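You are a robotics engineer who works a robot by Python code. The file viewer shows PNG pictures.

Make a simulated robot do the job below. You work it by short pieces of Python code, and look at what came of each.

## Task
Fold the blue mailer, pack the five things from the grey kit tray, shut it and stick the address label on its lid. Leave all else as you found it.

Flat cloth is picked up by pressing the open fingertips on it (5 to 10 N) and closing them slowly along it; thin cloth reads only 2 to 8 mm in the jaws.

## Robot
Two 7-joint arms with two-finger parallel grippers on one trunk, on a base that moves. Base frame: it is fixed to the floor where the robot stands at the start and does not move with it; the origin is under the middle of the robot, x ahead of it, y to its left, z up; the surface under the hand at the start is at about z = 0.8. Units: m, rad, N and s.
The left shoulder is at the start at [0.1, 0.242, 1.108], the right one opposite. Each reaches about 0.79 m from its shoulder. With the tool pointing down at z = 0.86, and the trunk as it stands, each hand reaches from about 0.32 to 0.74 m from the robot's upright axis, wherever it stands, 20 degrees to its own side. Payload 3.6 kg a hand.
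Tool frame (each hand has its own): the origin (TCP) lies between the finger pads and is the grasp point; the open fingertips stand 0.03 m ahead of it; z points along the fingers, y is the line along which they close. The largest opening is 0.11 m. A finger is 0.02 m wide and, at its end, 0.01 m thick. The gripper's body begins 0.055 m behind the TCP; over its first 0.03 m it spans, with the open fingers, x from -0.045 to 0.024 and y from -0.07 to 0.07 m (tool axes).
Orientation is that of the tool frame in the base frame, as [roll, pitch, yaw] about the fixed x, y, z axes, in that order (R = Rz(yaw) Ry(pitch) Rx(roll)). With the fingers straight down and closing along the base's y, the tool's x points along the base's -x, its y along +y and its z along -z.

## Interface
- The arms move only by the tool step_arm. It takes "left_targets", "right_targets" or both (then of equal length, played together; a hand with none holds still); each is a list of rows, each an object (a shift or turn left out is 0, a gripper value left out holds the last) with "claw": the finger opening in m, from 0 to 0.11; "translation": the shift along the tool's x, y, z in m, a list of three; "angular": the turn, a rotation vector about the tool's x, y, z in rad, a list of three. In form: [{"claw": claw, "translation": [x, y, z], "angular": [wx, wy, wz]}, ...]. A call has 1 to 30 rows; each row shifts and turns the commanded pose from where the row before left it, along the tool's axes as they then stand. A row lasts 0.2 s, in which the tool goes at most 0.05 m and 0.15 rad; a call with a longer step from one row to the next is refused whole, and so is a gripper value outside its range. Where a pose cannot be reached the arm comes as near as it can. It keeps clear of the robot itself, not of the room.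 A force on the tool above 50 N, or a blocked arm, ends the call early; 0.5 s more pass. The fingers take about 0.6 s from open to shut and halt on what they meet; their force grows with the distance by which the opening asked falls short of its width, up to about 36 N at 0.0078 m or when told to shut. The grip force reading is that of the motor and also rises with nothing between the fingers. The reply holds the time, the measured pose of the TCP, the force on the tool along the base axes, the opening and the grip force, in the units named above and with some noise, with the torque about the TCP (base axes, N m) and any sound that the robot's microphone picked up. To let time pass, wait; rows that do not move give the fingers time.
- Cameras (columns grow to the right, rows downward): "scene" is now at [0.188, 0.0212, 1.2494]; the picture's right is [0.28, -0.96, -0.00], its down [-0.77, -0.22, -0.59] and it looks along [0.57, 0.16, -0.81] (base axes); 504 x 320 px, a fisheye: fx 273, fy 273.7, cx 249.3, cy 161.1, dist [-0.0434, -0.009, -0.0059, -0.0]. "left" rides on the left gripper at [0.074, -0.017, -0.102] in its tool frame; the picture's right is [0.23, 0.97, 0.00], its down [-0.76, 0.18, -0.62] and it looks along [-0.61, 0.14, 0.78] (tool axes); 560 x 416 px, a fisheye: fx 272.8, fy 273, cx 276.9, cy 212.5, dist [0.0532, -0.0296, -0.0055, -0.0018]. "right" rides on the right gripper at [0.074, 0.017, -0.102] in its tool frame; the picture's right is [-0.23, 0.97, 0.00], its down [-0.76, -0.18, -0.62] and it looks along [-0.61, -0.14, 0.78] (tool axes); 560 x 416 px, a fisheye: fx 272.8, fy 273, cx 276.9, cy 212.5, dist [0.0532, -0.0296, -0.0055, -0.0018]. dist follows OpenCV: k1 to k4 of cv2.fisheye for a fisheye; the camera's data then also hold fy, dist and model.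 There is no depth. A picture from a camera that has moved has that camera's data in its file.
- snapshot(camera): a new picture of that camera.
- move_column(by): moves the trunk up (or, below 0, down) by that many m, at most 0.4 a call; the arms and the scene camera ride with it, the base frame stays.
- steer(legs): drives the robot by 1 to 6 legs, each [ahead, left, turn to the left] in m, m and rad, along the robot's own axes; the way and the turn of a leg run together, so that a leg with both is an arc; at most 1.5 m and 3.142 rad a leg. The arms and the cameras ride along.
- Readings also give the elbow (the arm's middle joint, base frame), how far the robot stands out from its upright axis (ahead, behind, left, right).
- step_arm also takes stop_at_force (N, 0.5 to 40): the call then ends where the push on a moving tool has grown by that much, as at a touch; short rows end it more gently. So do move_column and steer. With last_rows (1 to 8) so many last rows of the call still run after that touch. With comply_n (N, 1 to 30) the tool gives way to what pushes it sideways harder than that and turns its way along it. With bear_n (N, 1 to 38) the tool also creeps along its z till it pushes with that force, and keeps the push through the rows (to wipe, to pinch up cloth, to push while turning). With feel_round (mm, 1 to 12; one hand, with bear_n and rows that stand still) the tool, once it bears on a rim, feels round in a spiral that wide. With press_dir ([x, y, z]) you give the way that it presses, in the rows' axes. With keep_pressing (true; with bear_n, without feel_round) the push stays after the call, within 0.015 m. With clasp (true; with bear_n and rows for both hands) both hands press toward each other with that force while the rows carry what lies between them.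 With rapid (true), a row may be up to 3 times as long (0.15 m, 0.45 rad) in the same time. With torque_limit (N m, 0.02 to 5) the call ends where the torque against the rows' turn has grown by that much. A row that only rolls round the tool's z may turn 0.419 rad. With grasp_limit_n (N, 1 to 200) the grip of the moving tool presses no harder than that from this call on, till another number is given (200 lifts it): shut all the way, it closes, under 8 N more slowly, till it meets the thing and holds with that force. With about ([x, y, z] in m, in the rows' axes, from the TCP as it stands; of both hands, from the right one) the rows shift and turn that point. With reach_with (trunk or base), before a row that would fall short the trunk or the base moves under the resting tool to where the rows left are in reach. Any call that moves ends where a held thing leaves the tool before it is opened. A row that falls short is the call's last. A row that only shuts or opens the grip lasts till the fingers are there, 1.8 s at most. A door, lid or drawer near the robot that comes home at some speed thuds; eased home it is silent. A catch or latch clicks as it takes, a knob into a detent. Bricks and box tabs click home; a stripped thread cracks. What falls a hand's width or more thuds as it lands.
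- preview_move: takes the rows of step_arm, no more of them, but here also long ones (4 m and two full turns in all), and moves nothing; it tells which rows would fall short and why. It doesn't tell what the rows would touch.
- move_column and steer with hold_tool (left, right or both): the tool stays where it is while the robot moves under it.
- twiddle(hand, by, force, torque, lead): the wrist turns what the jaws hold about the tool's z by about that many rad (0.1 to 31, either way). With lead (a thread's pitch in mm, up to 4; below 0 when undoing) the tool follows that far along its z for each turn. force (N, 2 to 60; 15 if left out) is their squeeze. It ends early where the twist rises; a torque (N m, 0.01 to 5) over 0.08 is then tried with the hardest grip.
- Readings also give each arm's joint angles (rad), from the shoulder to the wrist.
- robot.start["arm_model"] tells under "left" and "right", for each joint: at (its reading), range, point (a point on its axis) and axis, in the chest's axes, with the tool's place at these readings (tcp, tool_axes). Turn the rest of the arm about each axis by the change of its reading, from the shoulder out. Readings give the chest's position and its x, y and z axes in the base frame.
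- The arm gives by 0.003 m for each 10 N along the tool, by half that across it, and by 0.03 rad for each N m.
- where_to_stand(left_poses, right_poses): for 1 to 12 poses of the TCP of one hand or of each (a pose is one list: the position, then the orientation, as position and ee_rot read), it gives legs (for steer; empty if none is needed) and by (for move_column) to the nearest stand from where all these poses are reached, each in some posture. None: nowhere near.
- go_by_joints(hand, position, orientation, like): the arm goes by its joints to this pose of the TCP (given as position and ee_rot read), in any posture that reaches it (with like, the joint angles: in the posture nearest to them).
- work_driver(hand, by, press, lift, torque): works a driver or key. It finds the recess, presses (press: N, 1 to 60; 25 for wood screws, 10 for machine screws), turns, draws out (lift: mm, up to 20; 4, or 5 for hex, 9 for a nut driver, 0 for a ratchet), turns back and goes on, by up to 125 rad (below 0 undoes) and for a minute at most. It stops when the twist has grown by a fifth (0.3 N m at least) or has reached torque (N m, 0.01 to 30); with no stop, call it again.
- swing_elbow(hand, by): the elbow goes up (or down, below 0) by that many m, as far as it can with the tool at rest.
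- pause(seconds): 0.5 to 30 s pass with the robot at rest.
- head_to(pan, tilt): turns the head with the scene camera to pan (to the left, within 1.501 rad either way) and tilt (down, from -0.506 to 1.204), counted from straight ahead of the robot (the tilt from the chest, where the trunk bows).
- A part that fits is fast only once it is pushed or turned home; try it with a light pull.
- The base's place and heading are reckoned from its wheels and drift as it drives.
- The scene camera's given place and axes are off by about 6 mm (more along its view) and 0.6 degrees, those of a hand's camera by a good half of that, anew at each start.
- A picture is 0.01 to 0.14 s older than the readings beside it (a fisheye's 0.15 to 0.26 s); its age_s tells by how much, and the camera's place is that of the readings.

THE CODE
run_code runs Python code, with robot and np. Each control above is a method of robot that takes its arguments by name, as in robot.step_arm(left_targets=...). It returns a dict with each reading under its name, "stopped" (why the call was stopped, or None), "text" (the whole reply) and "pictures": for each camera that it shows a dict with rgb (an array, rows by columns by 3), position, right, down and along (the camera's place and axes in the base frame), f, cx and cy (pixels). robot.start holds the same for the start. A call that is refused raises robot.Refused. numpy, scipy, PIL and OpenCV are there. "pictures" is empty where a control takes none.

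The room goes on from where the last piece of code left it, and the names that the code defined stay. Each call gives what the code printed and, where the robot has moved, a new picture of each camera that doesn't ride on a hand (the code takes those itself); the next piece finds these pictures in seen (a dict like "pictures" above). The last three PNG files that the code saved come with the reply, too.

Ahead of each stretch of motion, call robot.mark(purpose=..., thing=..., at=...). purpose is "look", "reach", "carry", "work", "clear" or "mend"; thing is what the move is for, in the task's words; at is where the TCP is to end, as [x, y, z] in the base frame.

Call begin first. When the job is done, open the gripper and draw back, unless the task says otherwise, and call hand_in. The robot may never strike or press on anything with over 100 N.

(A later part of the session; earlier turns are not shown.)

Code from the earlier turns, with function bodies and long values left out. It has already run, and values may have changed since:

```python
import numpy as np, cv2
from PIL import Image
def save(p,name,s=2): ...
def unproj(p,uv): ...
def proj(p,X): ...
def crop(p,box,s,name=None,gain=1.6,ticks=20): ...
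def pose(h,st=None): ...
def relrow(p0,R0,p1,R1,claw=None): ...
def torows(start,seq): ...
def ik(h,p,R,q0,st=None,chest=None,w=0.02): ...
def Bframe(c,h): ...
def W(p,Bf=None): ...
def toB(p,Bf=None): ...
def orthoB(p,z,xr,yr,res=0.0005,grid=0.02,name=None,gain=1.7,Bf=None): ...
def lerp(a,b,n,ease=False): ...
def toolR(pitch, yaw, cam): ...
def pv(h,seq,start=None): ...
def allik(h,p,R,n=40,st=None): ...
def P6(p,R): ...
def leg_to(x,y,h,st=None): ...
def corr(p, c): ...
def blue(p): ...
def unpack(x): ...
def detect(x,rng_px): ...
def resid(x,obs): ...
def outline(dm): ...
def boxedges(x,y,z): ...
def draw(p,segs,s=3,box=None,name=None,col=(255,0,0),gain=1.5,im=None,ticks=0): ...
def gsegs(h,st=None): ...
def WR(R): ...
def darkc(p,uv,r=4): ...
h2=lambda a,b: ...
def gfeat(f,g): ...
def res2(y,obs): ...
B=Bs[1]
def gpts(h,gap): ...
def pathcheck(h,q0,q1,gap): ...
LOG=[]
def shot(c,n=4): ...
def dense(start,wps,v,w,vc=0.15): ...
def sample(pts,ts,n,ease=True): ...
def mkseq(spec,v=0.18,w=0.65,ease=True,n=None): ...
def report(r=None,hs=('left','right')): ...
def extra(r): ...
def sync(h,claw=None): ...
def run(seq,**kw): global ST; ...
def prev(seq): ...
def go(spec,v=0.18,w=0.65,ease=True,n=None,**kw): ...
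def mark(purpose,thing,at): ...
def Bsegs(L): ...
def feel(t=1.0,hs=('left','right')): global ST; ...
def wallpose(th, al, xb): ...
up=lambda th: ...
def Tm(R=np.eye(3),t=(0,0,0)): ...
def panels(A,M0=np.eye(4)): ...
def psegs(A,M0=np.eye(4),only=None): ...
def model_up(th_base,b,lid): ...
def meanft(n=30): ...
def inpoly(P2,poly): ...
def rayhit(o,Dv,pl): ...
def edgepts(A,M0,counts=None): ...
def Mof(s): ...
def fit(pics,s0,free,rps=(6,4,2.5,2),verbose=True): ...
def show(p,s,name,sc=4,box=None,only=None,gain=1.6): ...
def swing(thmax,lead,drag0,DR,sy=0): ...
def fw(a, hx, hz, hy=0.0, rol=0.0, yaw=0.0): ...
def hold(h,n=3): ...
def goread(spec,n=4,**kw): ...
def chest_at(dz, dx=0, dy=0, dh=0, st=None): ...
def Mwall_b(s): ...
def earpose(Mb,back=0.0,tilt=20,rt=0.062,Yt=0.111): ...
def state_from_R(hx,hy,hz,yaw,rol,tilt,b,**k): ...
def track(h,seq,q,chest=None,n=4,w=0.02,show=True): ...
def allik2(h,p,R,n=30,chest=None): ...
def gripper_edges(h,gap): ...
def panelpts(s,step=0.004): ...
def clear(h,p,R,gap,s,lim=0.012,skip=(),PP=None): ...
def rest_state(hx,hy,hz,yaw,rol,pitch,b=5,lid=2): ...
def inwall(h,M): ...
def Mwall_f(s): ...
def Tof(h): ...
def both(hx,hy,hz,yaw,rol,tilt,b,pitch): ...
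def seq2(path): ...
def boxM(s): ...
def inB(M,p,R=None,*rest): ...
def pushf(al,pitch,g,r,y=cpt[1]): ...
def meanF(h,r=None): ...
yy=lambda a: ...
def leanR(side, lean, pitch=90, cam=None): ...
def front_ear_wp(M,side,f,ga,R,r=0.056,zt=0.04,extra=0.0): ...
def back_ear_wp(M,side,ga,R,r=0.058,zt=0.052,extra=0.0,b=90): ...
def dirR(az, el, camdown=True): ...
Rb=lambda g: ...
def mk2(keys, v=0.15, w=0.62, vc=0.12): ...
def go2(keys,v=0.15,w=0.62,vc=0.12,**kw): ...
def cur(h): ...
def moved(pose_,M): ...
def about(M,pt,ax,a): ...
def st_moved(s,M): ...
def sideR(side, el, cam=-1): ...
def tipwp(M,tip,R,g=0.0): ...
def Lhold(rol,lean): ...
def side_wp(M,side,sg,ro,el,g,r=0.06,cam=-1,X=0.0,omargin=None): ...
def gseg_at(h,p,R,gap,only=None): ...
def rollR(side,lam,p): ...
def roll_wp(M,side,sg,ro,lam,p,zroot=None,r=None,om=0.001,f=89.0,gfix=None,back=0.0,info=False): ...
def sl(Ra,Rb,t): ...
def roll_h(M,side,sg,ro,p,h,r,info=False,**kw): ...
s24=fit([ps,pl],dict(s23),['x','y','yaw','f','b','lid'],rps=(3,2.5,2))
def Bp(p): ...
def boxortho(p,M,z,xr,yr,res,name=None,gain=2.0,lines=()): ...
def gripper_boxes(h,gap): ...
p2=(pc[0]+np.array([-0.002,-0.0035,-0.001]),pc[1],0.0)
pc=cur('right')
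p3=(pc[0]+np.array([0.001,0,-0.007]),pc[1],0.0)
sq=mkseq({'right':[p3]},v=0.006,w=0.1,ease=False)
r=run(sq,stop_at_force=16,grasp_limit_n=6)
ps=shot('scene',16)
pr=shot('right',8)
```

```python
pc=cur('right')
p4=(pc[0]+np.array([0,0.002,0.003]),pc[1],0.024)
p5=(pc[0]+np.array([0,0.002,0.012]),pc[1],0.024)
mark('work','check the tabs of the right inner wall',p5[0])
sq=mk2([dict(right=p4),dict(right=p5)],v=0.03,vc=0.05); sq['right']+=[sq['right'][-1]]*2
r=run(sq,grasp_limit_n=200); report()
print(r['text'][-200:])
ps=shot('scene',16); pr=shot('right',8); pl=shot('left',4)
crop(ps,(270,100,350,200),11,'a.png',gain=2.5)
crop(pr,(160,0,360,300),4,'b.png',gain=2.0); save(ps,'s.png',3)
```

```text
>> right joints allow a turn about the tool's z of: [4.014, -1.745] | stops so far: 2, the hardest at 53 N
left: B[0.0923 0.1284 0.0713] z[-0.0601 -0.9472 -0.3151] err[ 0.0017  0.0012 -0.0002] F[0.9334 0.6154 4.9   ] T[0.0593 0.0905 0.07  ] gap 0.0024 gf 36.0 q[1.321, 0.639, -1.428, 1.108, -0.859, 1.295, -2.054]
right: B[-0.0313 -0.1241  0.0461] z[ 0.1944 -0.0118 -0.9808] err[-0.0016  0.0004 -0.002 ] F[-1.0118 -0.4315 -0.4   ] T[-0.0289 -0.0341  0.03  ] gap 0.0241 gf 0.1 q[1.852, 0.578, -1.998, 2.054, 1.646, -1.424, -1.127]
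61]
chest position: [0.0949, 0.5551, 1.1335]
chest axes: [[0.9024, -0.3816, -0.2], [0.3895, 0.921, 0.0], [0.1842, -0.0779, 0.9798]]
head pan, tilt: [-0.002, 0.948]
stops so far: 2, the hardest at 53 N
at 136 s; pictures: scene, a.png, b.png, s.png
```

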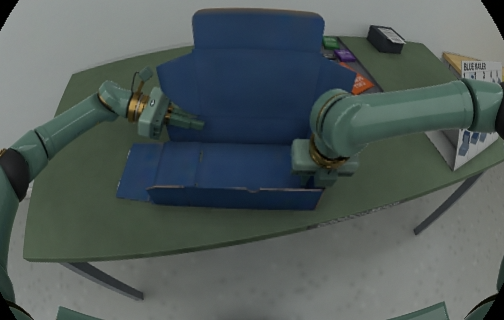

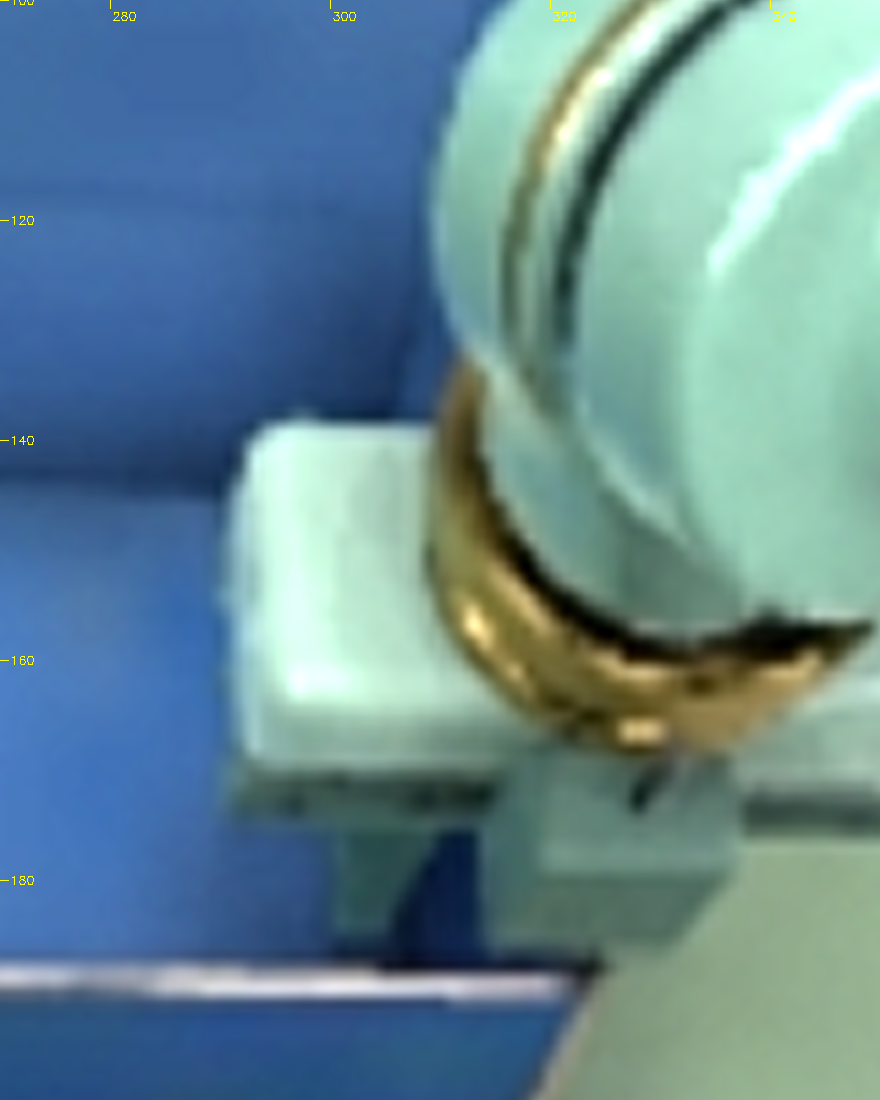

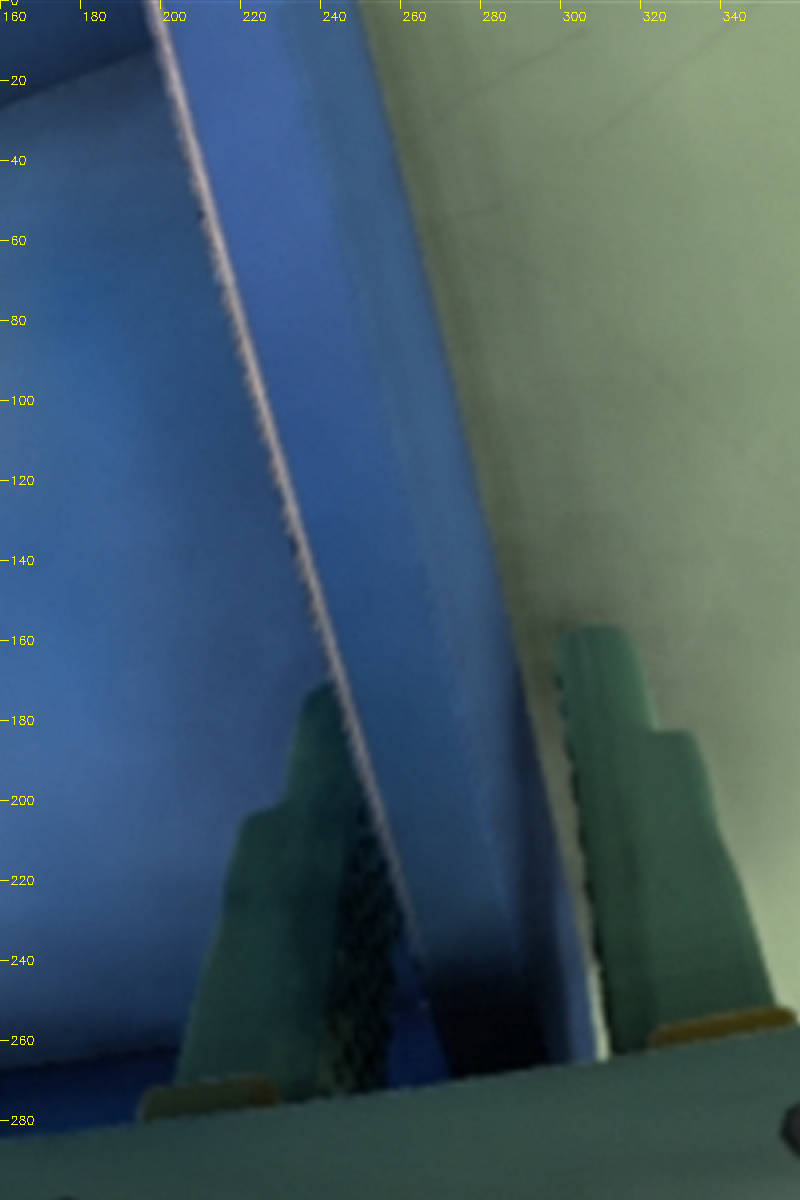

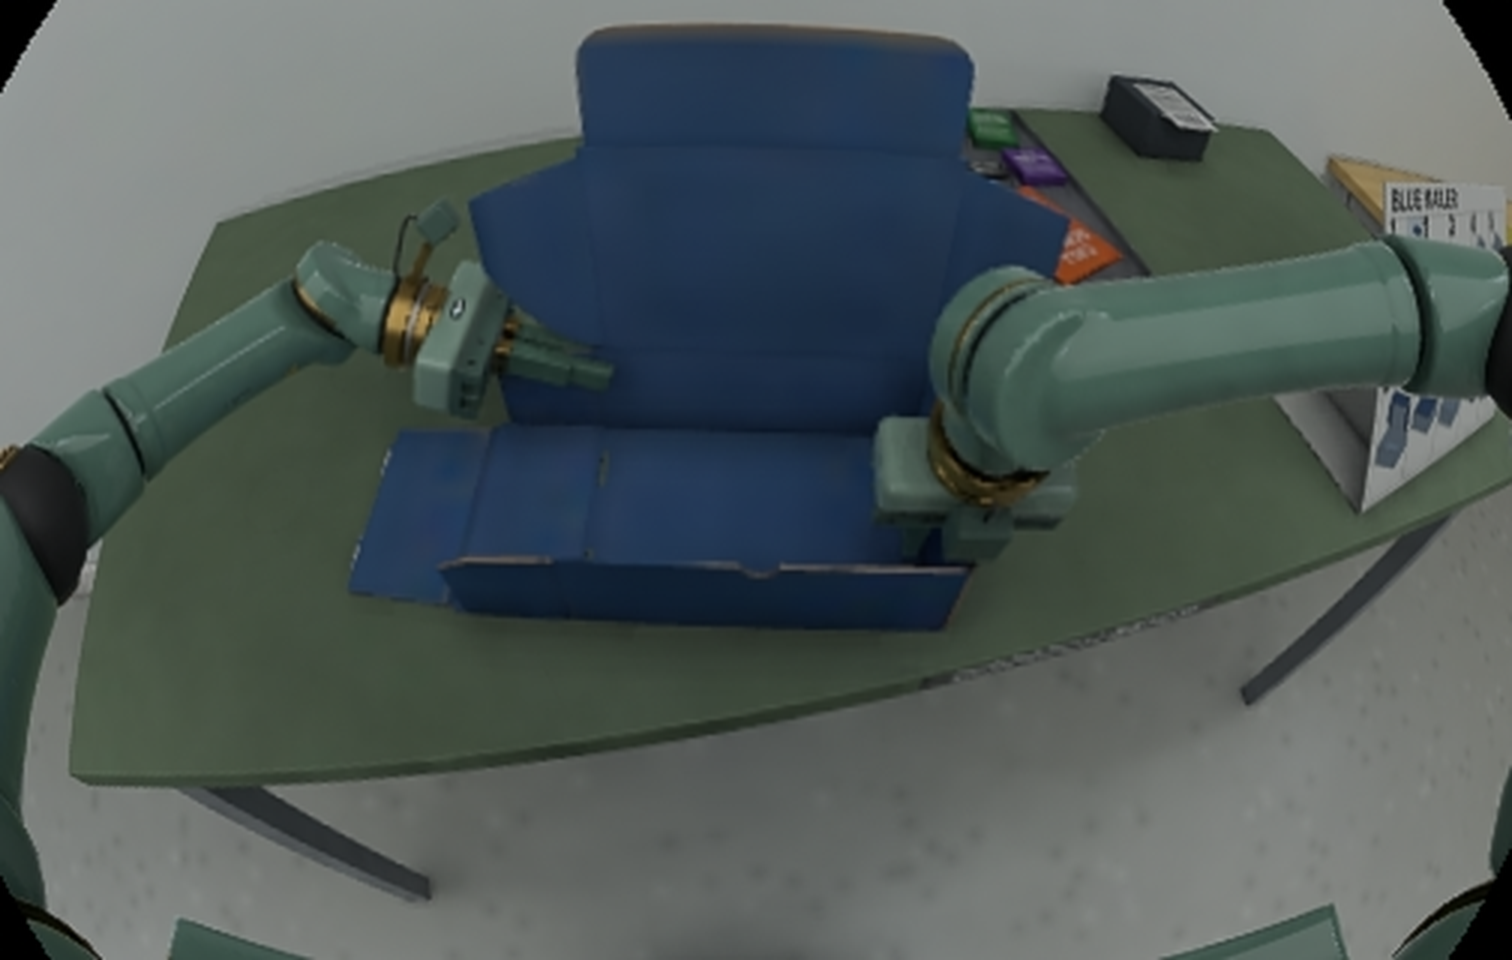

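```python
import re
for i,t in enumerate(LOG):
    for l in t.split('\n'):
        if re.search('click|sound|hear|thud|snap|micro|crack',l,re.I): print(i,len(LOG),l)
print(sorted(set(l.split(':')[0] for t in LOG for l in t.split('\n'))))
print(robot.start['text'] if 'text' in robot.start else robot.start.keys())
```

```text
['chest axes', 'chest position', 'head pan, tilt', "left joints allow a turn about the tool's z of", 'left_ee_rot', 'left_elbow', 'left_finger_gap', 'left_grasp_force', 'left_joint angles', 'left_mean force', 'left_position', 'left_torque', 'left_wrist_force', "right joints allow a turn about the tool's z of", 'right_ee_rot', 'right_elbow', 'right_finger_gap', 'right_grasp_force', 'right_joint angles', 'right_mean force', 'right_position', 'right_torque', 'right_wrist_force', 'robot x, y, heading', 'stands out', 'stopped in row 13 (right hand)', 'stopped in row 3 (right hand)', 'stopped in row 9 (right hand)', 'stops so far', 'time_s', 'trunk travel left (down, up)']
time_s: 0.0
left_position: [0.3721, 0.1764, 1.0997]
left_ee_rot: [-3.14, 0.0, -3.14]
left_wrist_force: [0.1, 0.0, -0.8]
left_torque: [0.02, 0.02, 0.0]
left_finger_gap: 0.1099
left_grasp_force: 0.1
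left_joint angles: [2.459, 0.819, -1.656, 2.164, 2.847, -2.028, 2.028]
left_elbow: [0.2848, 0.4494, 1.2526]
right_position: [0.3734, -0.171, 1.0767]
right_ee_rot: [3.141, 0.002, 3.141]
right_wrist_force: [0.1, -0.9, -0.6]
right_torque: [0.01, 0.01, 0.02]
right_finger_gap: 0.11
right_grasp_force: 0.0
right_joint angles: [2.183, 0.808, -1.415, 2.201, -1.855, 2.182, -2.449]
right_elbow: [0.3182, -0.4492, 1.1999]
trunk travel left (down, up): [-0.225, 0.538]
robot x, y, heading: [0.0, -0.0018, -0.001]
stands out: [0.433, 0.27, 0.514, 0.513]
chest position: [0.0804, -0.0002, 1.1112]
chest axes: [[0.9747, 0.0, -0.2234], [0.0, 1.0, 0.0], [0.2234, 0.0, 0.9747]]
head pan, tilt: [0.279, 0.937]
at 136 s; pictures: none, as the robot has not moved
```

```python
ps=shot('scene',8); pl=shot('left',6)
s26=fit([ps,pl],dict(s24,x=0.003,yaw=-1.7,f=88),['x','y','yaw','f','b','lid'],rps=(6,4,2.5,2))
M26=boxM(s26); pm,Rm=pose('right'); print('tcp in box',M26[:3,:3].T@(toB(pm)-M26[:3,3]))
Rt=rollR(-1,-7,68); Yw=-0.1195
a1=inB(M26,[-0.012,Yw,0.054],rollR(-1,-3,73),0.028); a2=inB(M26,[0.008,Yw,0.053],Rt,0.028)
a3=inB(M26,[0.008,Yw,0.040],Rt,0.028); a4=inB(M26,[0.008,Yw,0.032],Rt,0.0)
sq=mkseq({'right':[a1,a2]},v=0.05,w=0.35)
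PP=panelpts(s26)
for s_ in sq['right']:
    p,R=toB(s_[0])-np.array([0,0,0.002]),B[1].T@s_[1]
    print(np.round(p,3),clear('right',p,R,s_[2],s26,lim=0.004,PP=PP))
prev(mkseq({'right':[a1,a2,a3,a4]}))
```

```text
[186, 97] med px 0.43 x=0.0034, y=-0.0065, yaw=-2.0(0.1), f=89.4(0.6), b=88.8(0.4), lid=-0.6(0.8)
tcp in box [-0.0306 -0.1187  0.0436]
[-0.025 -0.125  0.049] []
[-0.016 -0.125  0.053] []
[-0.007 -0.126  0.054] []
[ 0.003 -0.126  0.054] []
[ 0.007 -0.126  0.053] []
preview 4 rows: every row is in reach
at 136 s; pictures: scene
```

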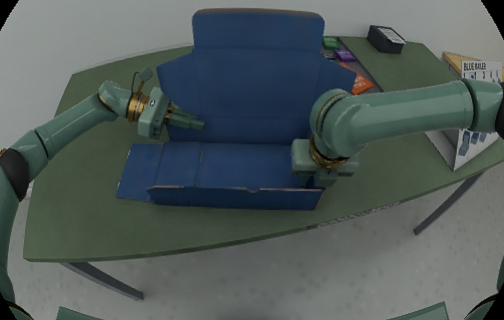

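```python
mark('work','top of the right inner wall',a4[0])
r=run(mkseq({'right':[a1,a2,a3+(0.02,)]},v=0.06,w=0.35)); report(hs=['right'])
a3c=(a3[0],a3[1],0.0)
sq=mk2([dict(right=a3c),dict(right=a4)],v=0.01,vc=0.06); sq['right']+=[sq['right'][-1]]*3
r=run(sq,grasp_limit_n=12); report()
ps=shot('scene',16); pr=shot('right',8)
crop(ps,(270,100,350,200),11,'a.png',gain=2.5)
crop(pr,(160,0,360,300),4,'b.png',gain=2.0)
```

```text
>> right joints allow a turn about the tool's z of: [4.014, -1.92] | stops so far: 2, the hardest at 53 N
right: B[ 0.0047 -0.1238  0.0462] z[ 0.3627 -0.1226 -0.9238] err[-0.0026  0.0025  0.0037] F[-2.7054 -0.284  12.4   ] T[0.0053 0.7524 0.04  ] gap 0.0282 gf 0.0 q[1.864, 0.483, -2.044, 1.991, 1.517, -1.52, -1.031]
  >> right joints allow a turn about the tool's z of: [4.014, -1.92] | stops so far: 2, the hardest at 53 N
SHORT ['right']
left: B[0.0923 0.128  0.0733] z[-0.0569 -0.9463 -0.3181] err[0.0017 0.0008 0.0018] F[4.0082 1.8179 3.    ] T[0.0461 0.0958 0.19  ] gap 0.0024 gf 36.3 q[1.319, 0.639, -1.426, 1.105, -0.857, 1.293, -2.056]
right: B[ 0.0072 -0.127   0.0467] z[ 0.3572 -0.1193 -0.9264] err[-0.0001 -0.0008  0.0122] F[ -2.6734 -11.5764  34.    ] T[ 0.5418  1.1768 -0.12  ] gap 0.0164 gf 11.1 q[1.861, 0.494, -2.04, 1.988, 1.517, -1.513, -1.038]
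at 141 s; pictures: scene, a.png, b.png
```

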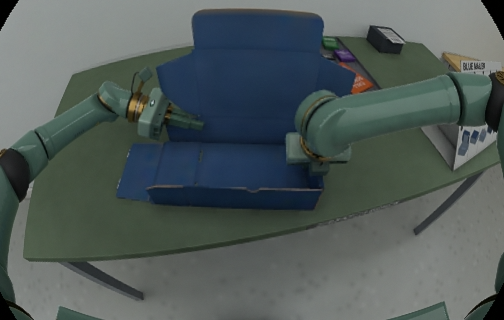

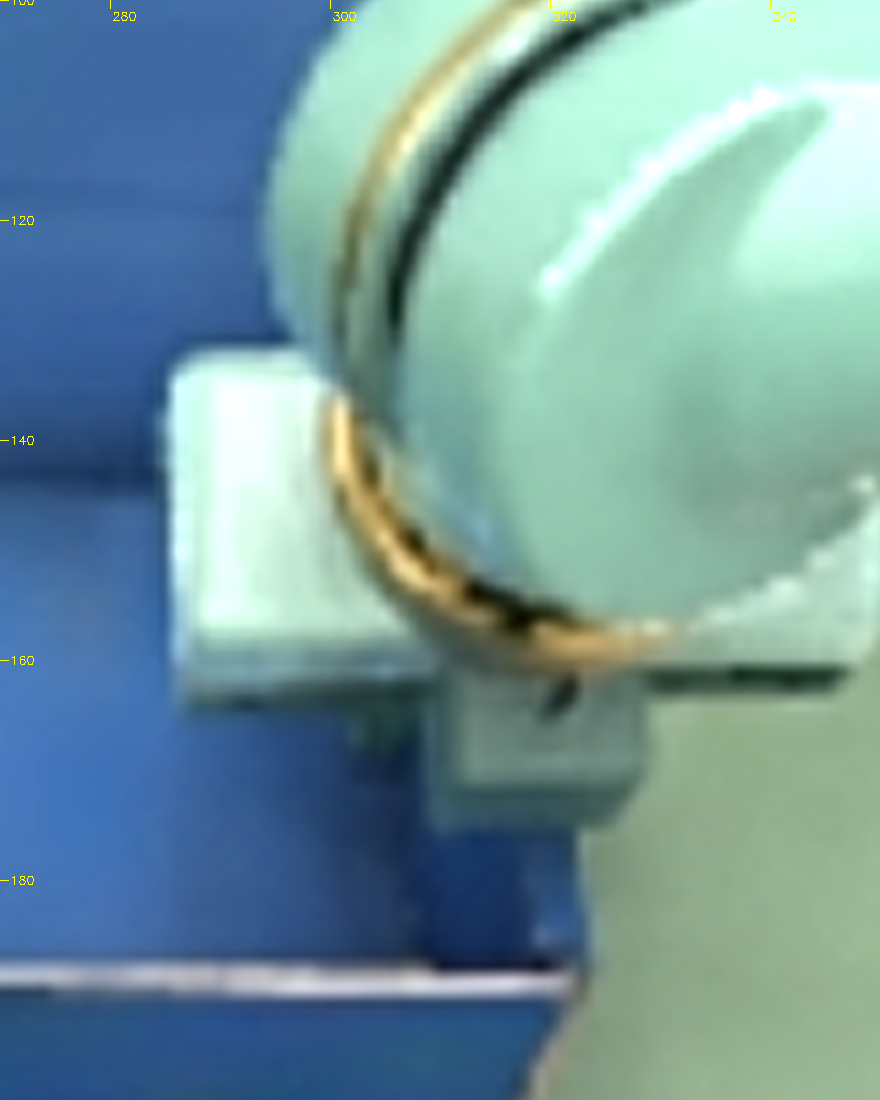

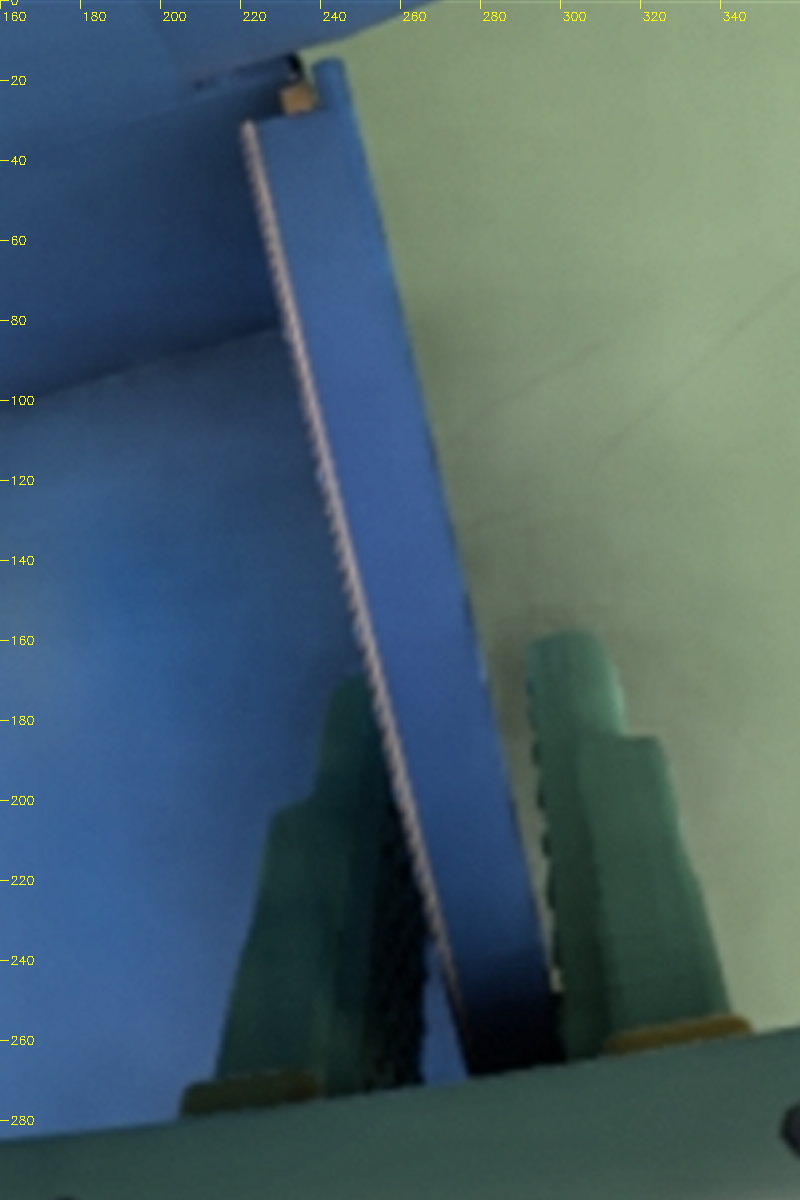

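```python
pr_far=shot('right',16)
pc=cur('right')
p6=(pc[0]+np.array([0,-0.0045,0.003]),pc[1],0.0)
sq=mkseq({'right':[p6]},v=0.008,ease=False); sq['right']+=[sq['right'][-1]]*4
r=run(sq,grasp_limit_n=22); report()
pr=shot('right',16)
a=crop(pr_far,(195,0,275,60),10,gain=2.0); b=crop(pr,(195,0,275,60),10,gain=2.0)
Image.fromarray(np.vstack([a,b])).save('a.png')
```

```text
>> right joints allow a turn about the tool's z of: [4.014, -1.92] | stops so far: 2, the hardest at 53 N
left: B[0.0923 0.1281 0.0733] z[-0.0549 -0.9464 -0.3182] err[0.0017 0.0009 0.0018] F[2.4295 0.1663 3.8   ] T[0.0606 0.1128 0.14  ] gap 0.0024 gf 35.9 q[1.321, 0.639, -1.428, 1.108, -0.859, 1.292, -2.054]
right: B[ 0.0072 -0.1272  0.0469] z[ 0.3567 -0.0972 -0.9291] err[-0.0001  0.0035  0.0094] F[-2.4239  2.88   24.1   ] T[ 0.897   0.8282 -0.25  ] gap 0.0143 gf 18.4 q[1.857, 0.513, -2.035, 1.998, 1.499, -1.492, -1.049]
at 143 s; pictures: scene, a.png
```

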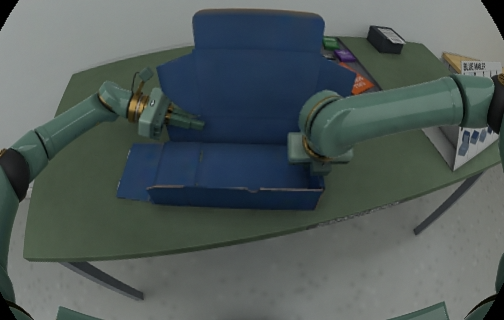

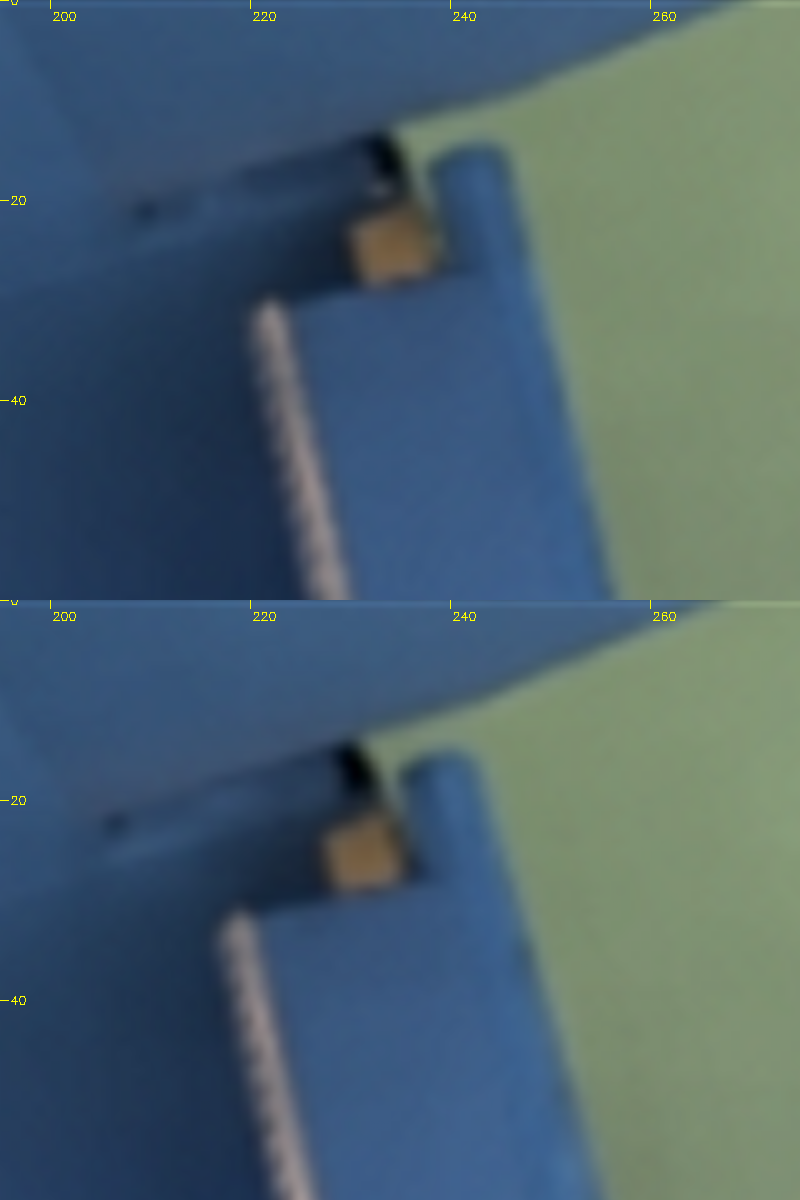

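```python
lk=inB(M26,[0.0,-0.107,0.066],rollR(-1,-27,72),0.085)
sync('right')
pc=cur('right')
k0=(pc[0]+np.array([0,0.001,0.004]),pc[1],0.032)
sq=mkseq({'right':[k0,lk]},v=0.05,w=0.5)
for s_ in sq['right']:
    p,R=toB(s_[0])-np.array([0,0,0.002]),B[1].T@s_[1]
    print(np.round(p,3),round(s_[2],3),clear('right',p,R,s_[2],s26,lim=0.004,PP=PP))
cam=lk[0]+lk[1]@np.array([0.074,0.017,-0.102]); print('cam in box',M26[:3,:3].T@(cam-M26[:3,3]))
prev(sq)
```

```text
[ 0.007 -0.127  0.047] 0.017 [('fing+', 'sR', 0.0025), ('root+', 'sR', 0.0035), ('tip-', 'rR', 0.0035), ('body', 'sR', 0.0035), ('body', 'rR', 0.0031), ('bump', 'sR', -0.0002), ('bump', 'rR', -0.0007)]
[ 0.006 -0.125  0.051] 0.039 [('bump', 'rR', 0.0037)]
[ 0.004 -0.121  0.055] 0.052 []
[ 0.003 -0.118  0.06 ] 0.065 []
[ 0.001 -0.115  0.064] 0.078 []
[-0.    -0.113  0.066] 0.085 []
cam in box [ 0.0389 -0.0677  0.1805]
preview 6 rows: every row is in reach
at 143 s; pictures: scene
```

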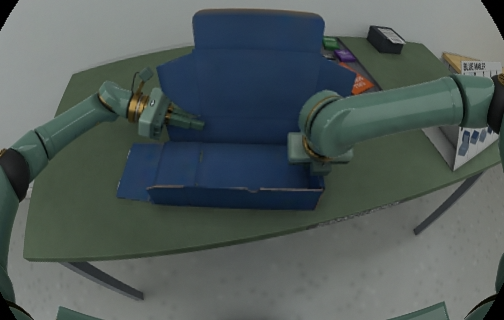

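```python
lk=inB(M26,[0.0,-0.102,0.067],rollR(-1,-32,72),0.10)
sq=mkseq({'right':[k0,lk]},v=0.05,w=0.5)
print([clear('right',toB(s_[0])-np.array([0,0,0.002]),B[1].T@s_[1],s_[2],s26,lim=0.004,PP=PP) for s_ in sq['right'][1:]])
mark('look','tabs of the right inner wall',lk[0])
r=run(sq,grasp_limit_n=200); report()
pr=shot('right',24); ps=shot('scene',12)
crop(pr,(0,0,560,416),2,'a.png',gain=2.2)
u=proj(pr,W(np.array([inB(M26,[x,-0.115,0])[0] for x in (0.07,-0.07)]))); print(u)
crop(pr,(int(u[:,0].min())-30,max(0,int(u[0,1])-10),int(u[:,0].max())+40,int(min(u[1,1],290))),6,'b.png',gain=3)
crop(ps,(270,100,350,200),11,'c.png',gain=2.5)
```

```text
[[('bump', 'sR', 0.0039), ('bump', 'rR', 0.0032)], [], [], [], [], []]
  >> right joints allow a turn about the tool's z of: [4.014, -2.269] | stops so far: 2, the hardest at 53 N
left: B[0.0914 0.1292 0.0718] z[-0.0593 -0.946  -0.3188] err[0.0008 0.002  0.0003] F[2.2118 3.2261 5.4   ] T[0.0606 0.1128 0.    ] gap 0.0024 gf 35.9 q[1.323, 0.639, -1.429, 1.103, -0.859, 1.304, -2.059]
right: B[ 0.0007 -0.1108  0.0609] z[ 0.3201 -0.5476 -0.7731] err[ 0.0008 -0.0023 -0.0086] F[ 4.288  -3.1723 10.4   ] T[ 0.0521 -0.2496 -0.1   ] gap 0.099 gf 0.1 q[1.976, 0.087, -2.201, 1.775, 1.965, -1.892, -0.888]
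[[222.5521  87.0402]
 [273.9819 277.1212]]
at 145 s; pictures: scene, a.png, b.png, c.png
```

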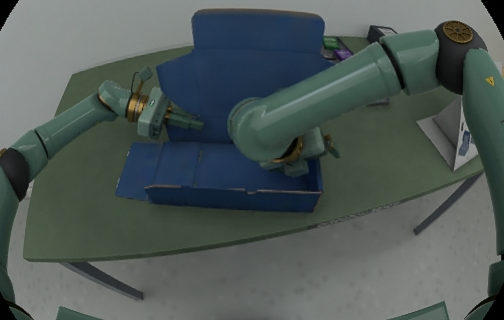

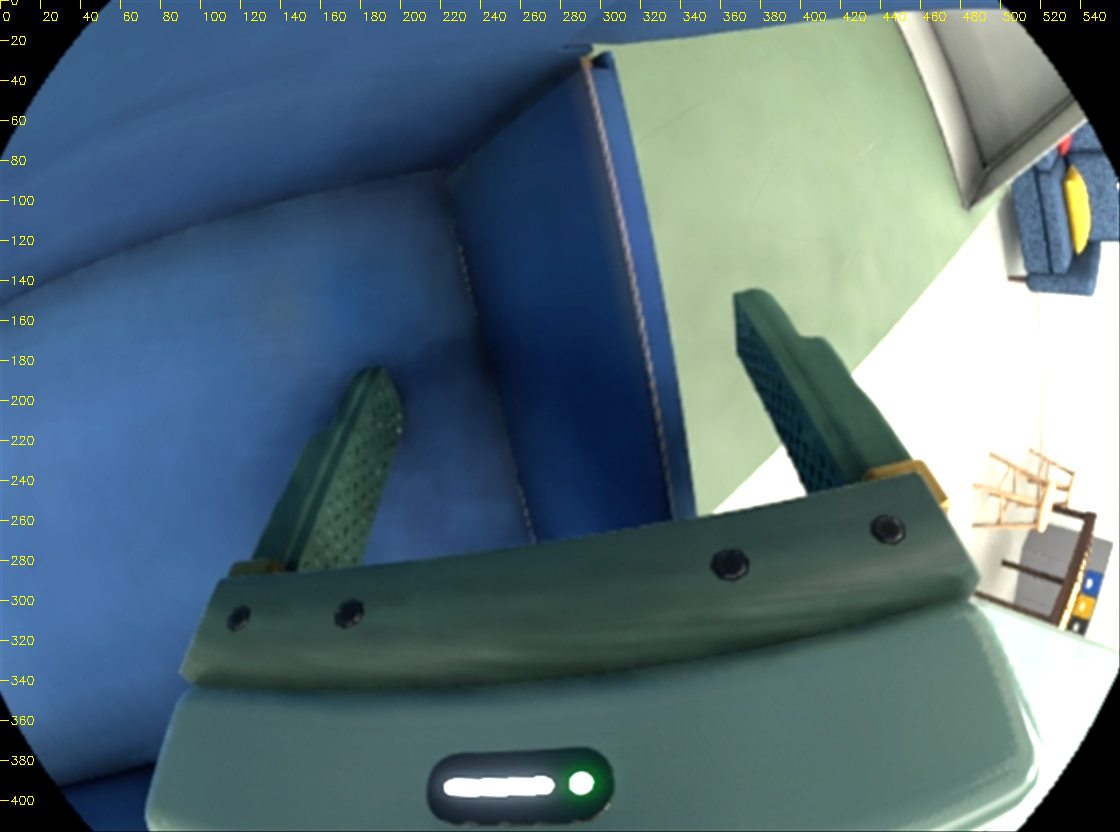

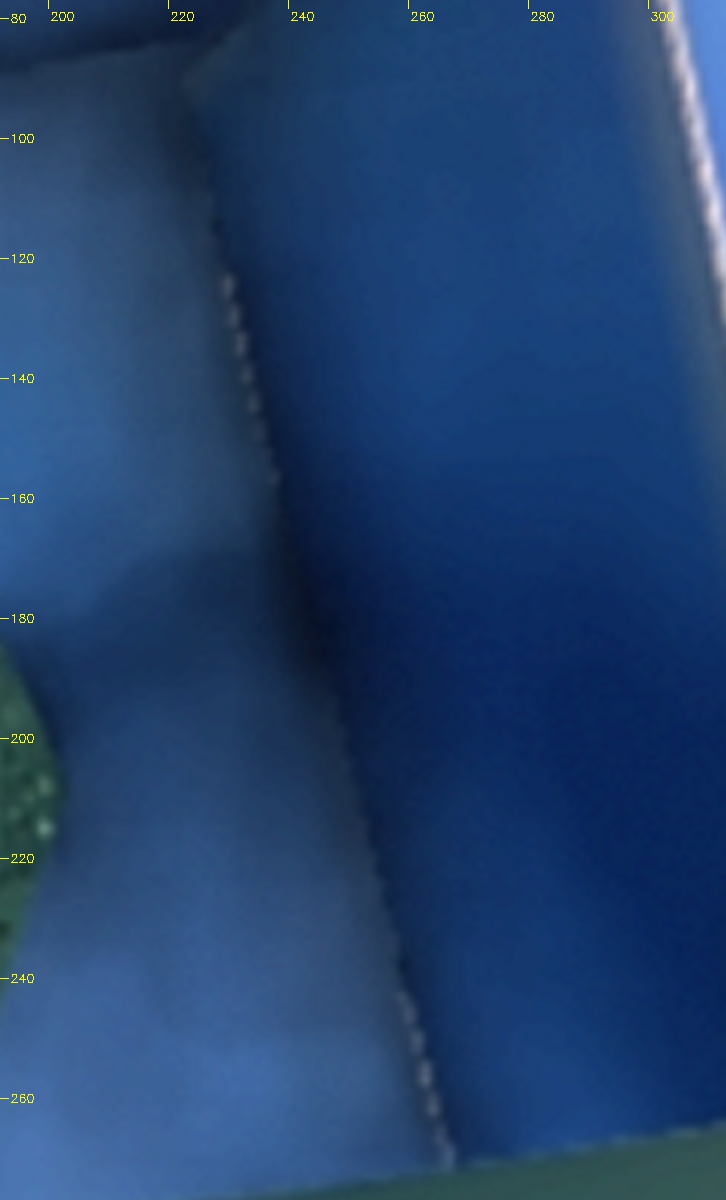

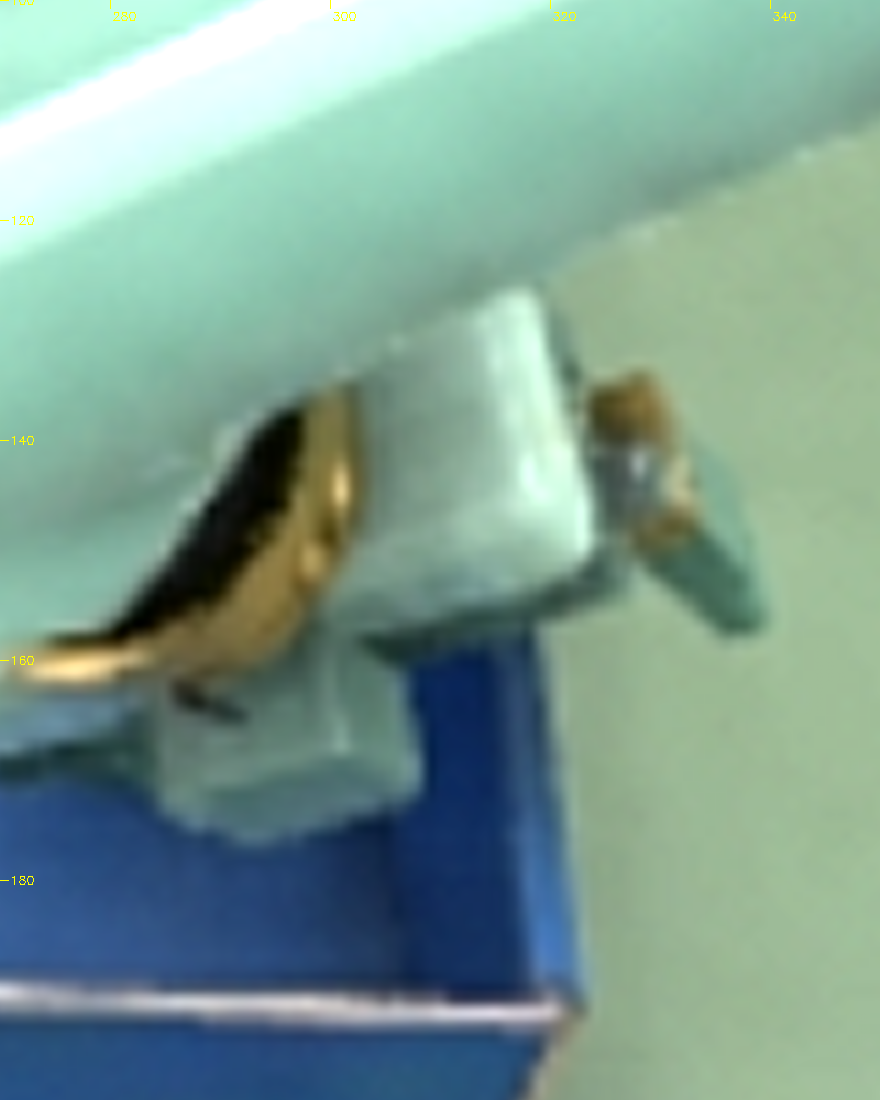

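```python
pr=shot('right',40)
def stretch(p,box,s,name=None,lo=None,hi=None):
    im=p['rgb'][box[1]:box[3],box[0]:box[2]].astype(float)
    lo=np.percentile(im,0.5,axis=(0,1)); hi=np.percentile(im,99.8,axis=(0,1))
    im=np.clip((im-lo)/(hi-lo),0,1)**0.8*255
    im=cv2.resize(im.astype(np.uint8),None,fx=s,fy=s,interpolation=cv2.INTER_CUBIC)
    if name: Image.fromarray(im).save(name)
    return im
stretch(pr,(200,65,260,165),10,'a.png'); stretch(pr,(270,10,320,60),16,'b.png')
print(pr['rgb'].dtype)
for y in range(122,160,3): print(y,pr['rgb'][y,int(229.5+(y-122)*0.225)-5:int(229.5+(y-122)*0.225)+5,0])
for y in range(100,120,4): print(y,pr['rgb'][y,int(229.5+(y-122)*0.225)-5:int(229.5+(y-122)*0.225)+5,0])
```

```text
uint8
122 [13 12 12 11 10 10  8  6  6  6]
125 [13 12 12 12 16 20 12  6  5  5]
128 [14 13 12 12 12 14 15 10  6  5]
131 [13 12 12 12 14 17 11  6  5  5]
134 [12 12 11 11 14 20 13  6  5  5]
137 [13 12 11 10 10 11 10  7  5  5]
140 [12 11 11 10 13 17 12  6  5  5]
143 [12 11 11 10 11 13 10  6  5  5]
146 [12 11 10 10 10 11  8  5  4  5]
149 [12 11 10 10 11 12 10  5  4  4]
152 [12 11 11 11 10 10  8  4  4  4]
155 [12 12 11 11 10 10  9  7  5  4]
158 [12 11 10 10 10  9  8  4  3  4]
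100 [9 8 8 8 7 7 7 6 6 6]
104 [9 9 8 8 8 8 7 6 6 6]
108 [10  9  9  9  9  8  7  6  7  7]
112 [11 11 11 10 10  9  7  7  7  7]
116 [12 11 12 11 10  7  6  6  7  6]
at 145 s; pictures: a.png, b.png
```

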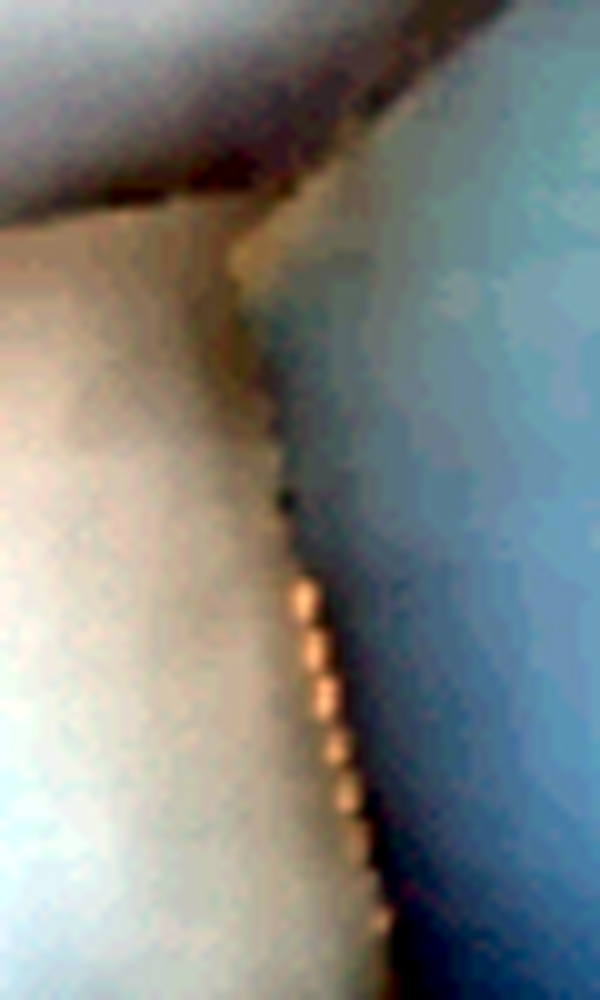

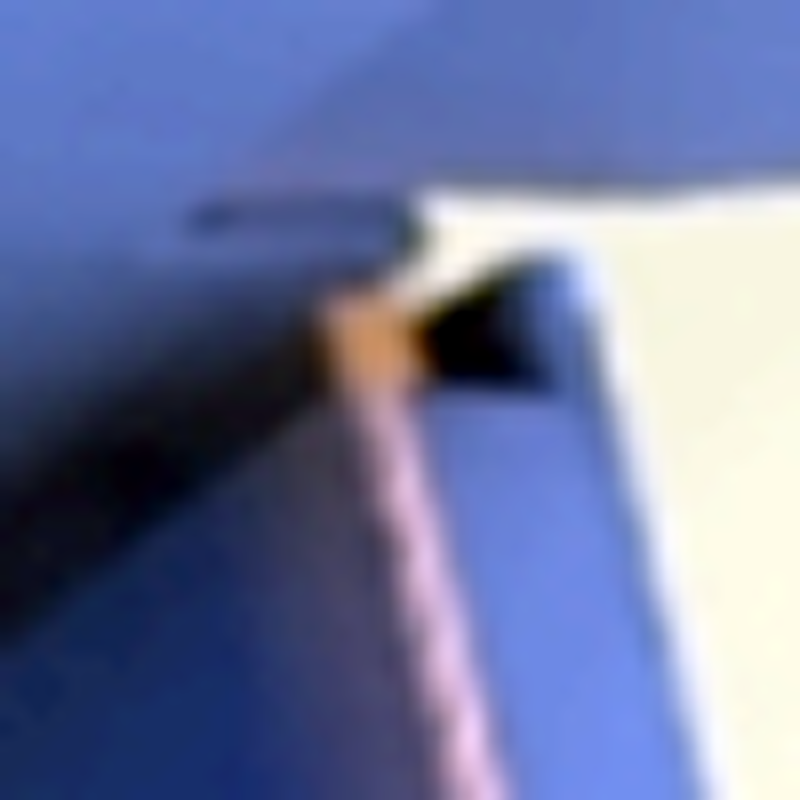

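```python
ps=shot('scene',8); pl=shot('left',6)
s27=fit([ps,pl],dict(s26),['x','y','yaw','f','b','lid'],rps=(6,4,2.5,2)); M27=boxM(s27)
def pix2box(p,uv,M,z=None,X=None,Y=None):
    o=M[:3,:3].T@(toB(p['position'])-M[:3,3]); d=(unproj(p,np.array([uv],float))@B[1]@M[:3,:3])[0]
    k,v=(2,z) if z is not None else (0,X) if X is not None else (1,Y)
    return o+d*(v-o[k])/d[k]
print('cam',M27[:3,:3].T@(toB(pr['position'])-M27[:3,3]))
for nm,uv,z in [('tab back far',(230.0,124.5),0.0015),('tab back near',(238.2,157),0.0015),('tab front',(259.7,244),0.0015),('tab front2',(266.7,269),0.0015),('foot far corner',(223,90.5),0.002),
                ('crease',(200,87.5),0.0013),('crease',(222,84),0.0013),
                ('brown far',(293.6,35),0.0845),('brown',(299,59),0.0845),('ear top',(293.2,31.5),0.080),('outer top',(306.5,27),0.085),('lid notch',(282,23.5),0.083),('back wall end',(296,24),0.082)]:
    print(nm,np.round(pix2box(pr,uv,M27,z=z),4))
show(pr,dict(s27,sR=90,rR=180),'a.png',sc=4,box=(180,0,380,290),gain=2.5,only=['base','b','sR','rR','ebR','lid','dR'])
report()
```

```text
[195, 102] med px 0.24 x=0.0016, y=-0.0042, yaw=-3.0(0.1), f=88.2(0.5), b=88.6(0.4), lid=-0.6(0.9)
cam [ 0.0393 -0.0517  0.169 ]
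tab back far [ 0.0487 -0.1145  0.0015]
tab back near [ 0.027  -0.1146  0.0015]
tab front [-0.0353 -0.1138  0.0015]
tab front2 [-0.0561 -0.1139  0.0015]
foot far corner [ 0.0712 -0.1151  0.002 ]
crease [ 0.0759 -0.101   0.0013]
crease [ 0.0757 -0.1157  0.0013]
brown far [ 0.0736 -0.1162  0.0845]
brown [ 0.0636 -0.116   0.0845]
ear top [ 0.077  -0.1199  0.08  ]
outer top [ 0.077 -0.123  0.085]
lid notch [ 0.0792 -0.1134  0.083 ]
back wall end [ 0.0795 -0.1207  0.082 ]
left: B[0.0914 0.1292 0.0718] z[-0.0593 -0.946  -0.3188] err[0.0008 0.002  0.0003] F[2.2118 3.2261 5.4   ] T[0.0606 0.1128 0.    ] gap 0.0024 gf 35.9 q[1.323, 0.639, -1.429, 1.103, -0.859, 1.304, -2.059]
right: B[ 0.0007 -0.1108  0.0609] z[ 0.3201 -0.5476 -0.7731] err[ 0.0008 -0.0023 -0.0086] F[ 4.288  -3.1723 10.4   ] T[ 0.0521 -0.2496 -0.1   ] gap 0.099 gf 0.1 q[1.976, 0.087, -2.201, 1.775, 1.965, -1.892, -0.888]
at 145 s; pictures: a.png
```

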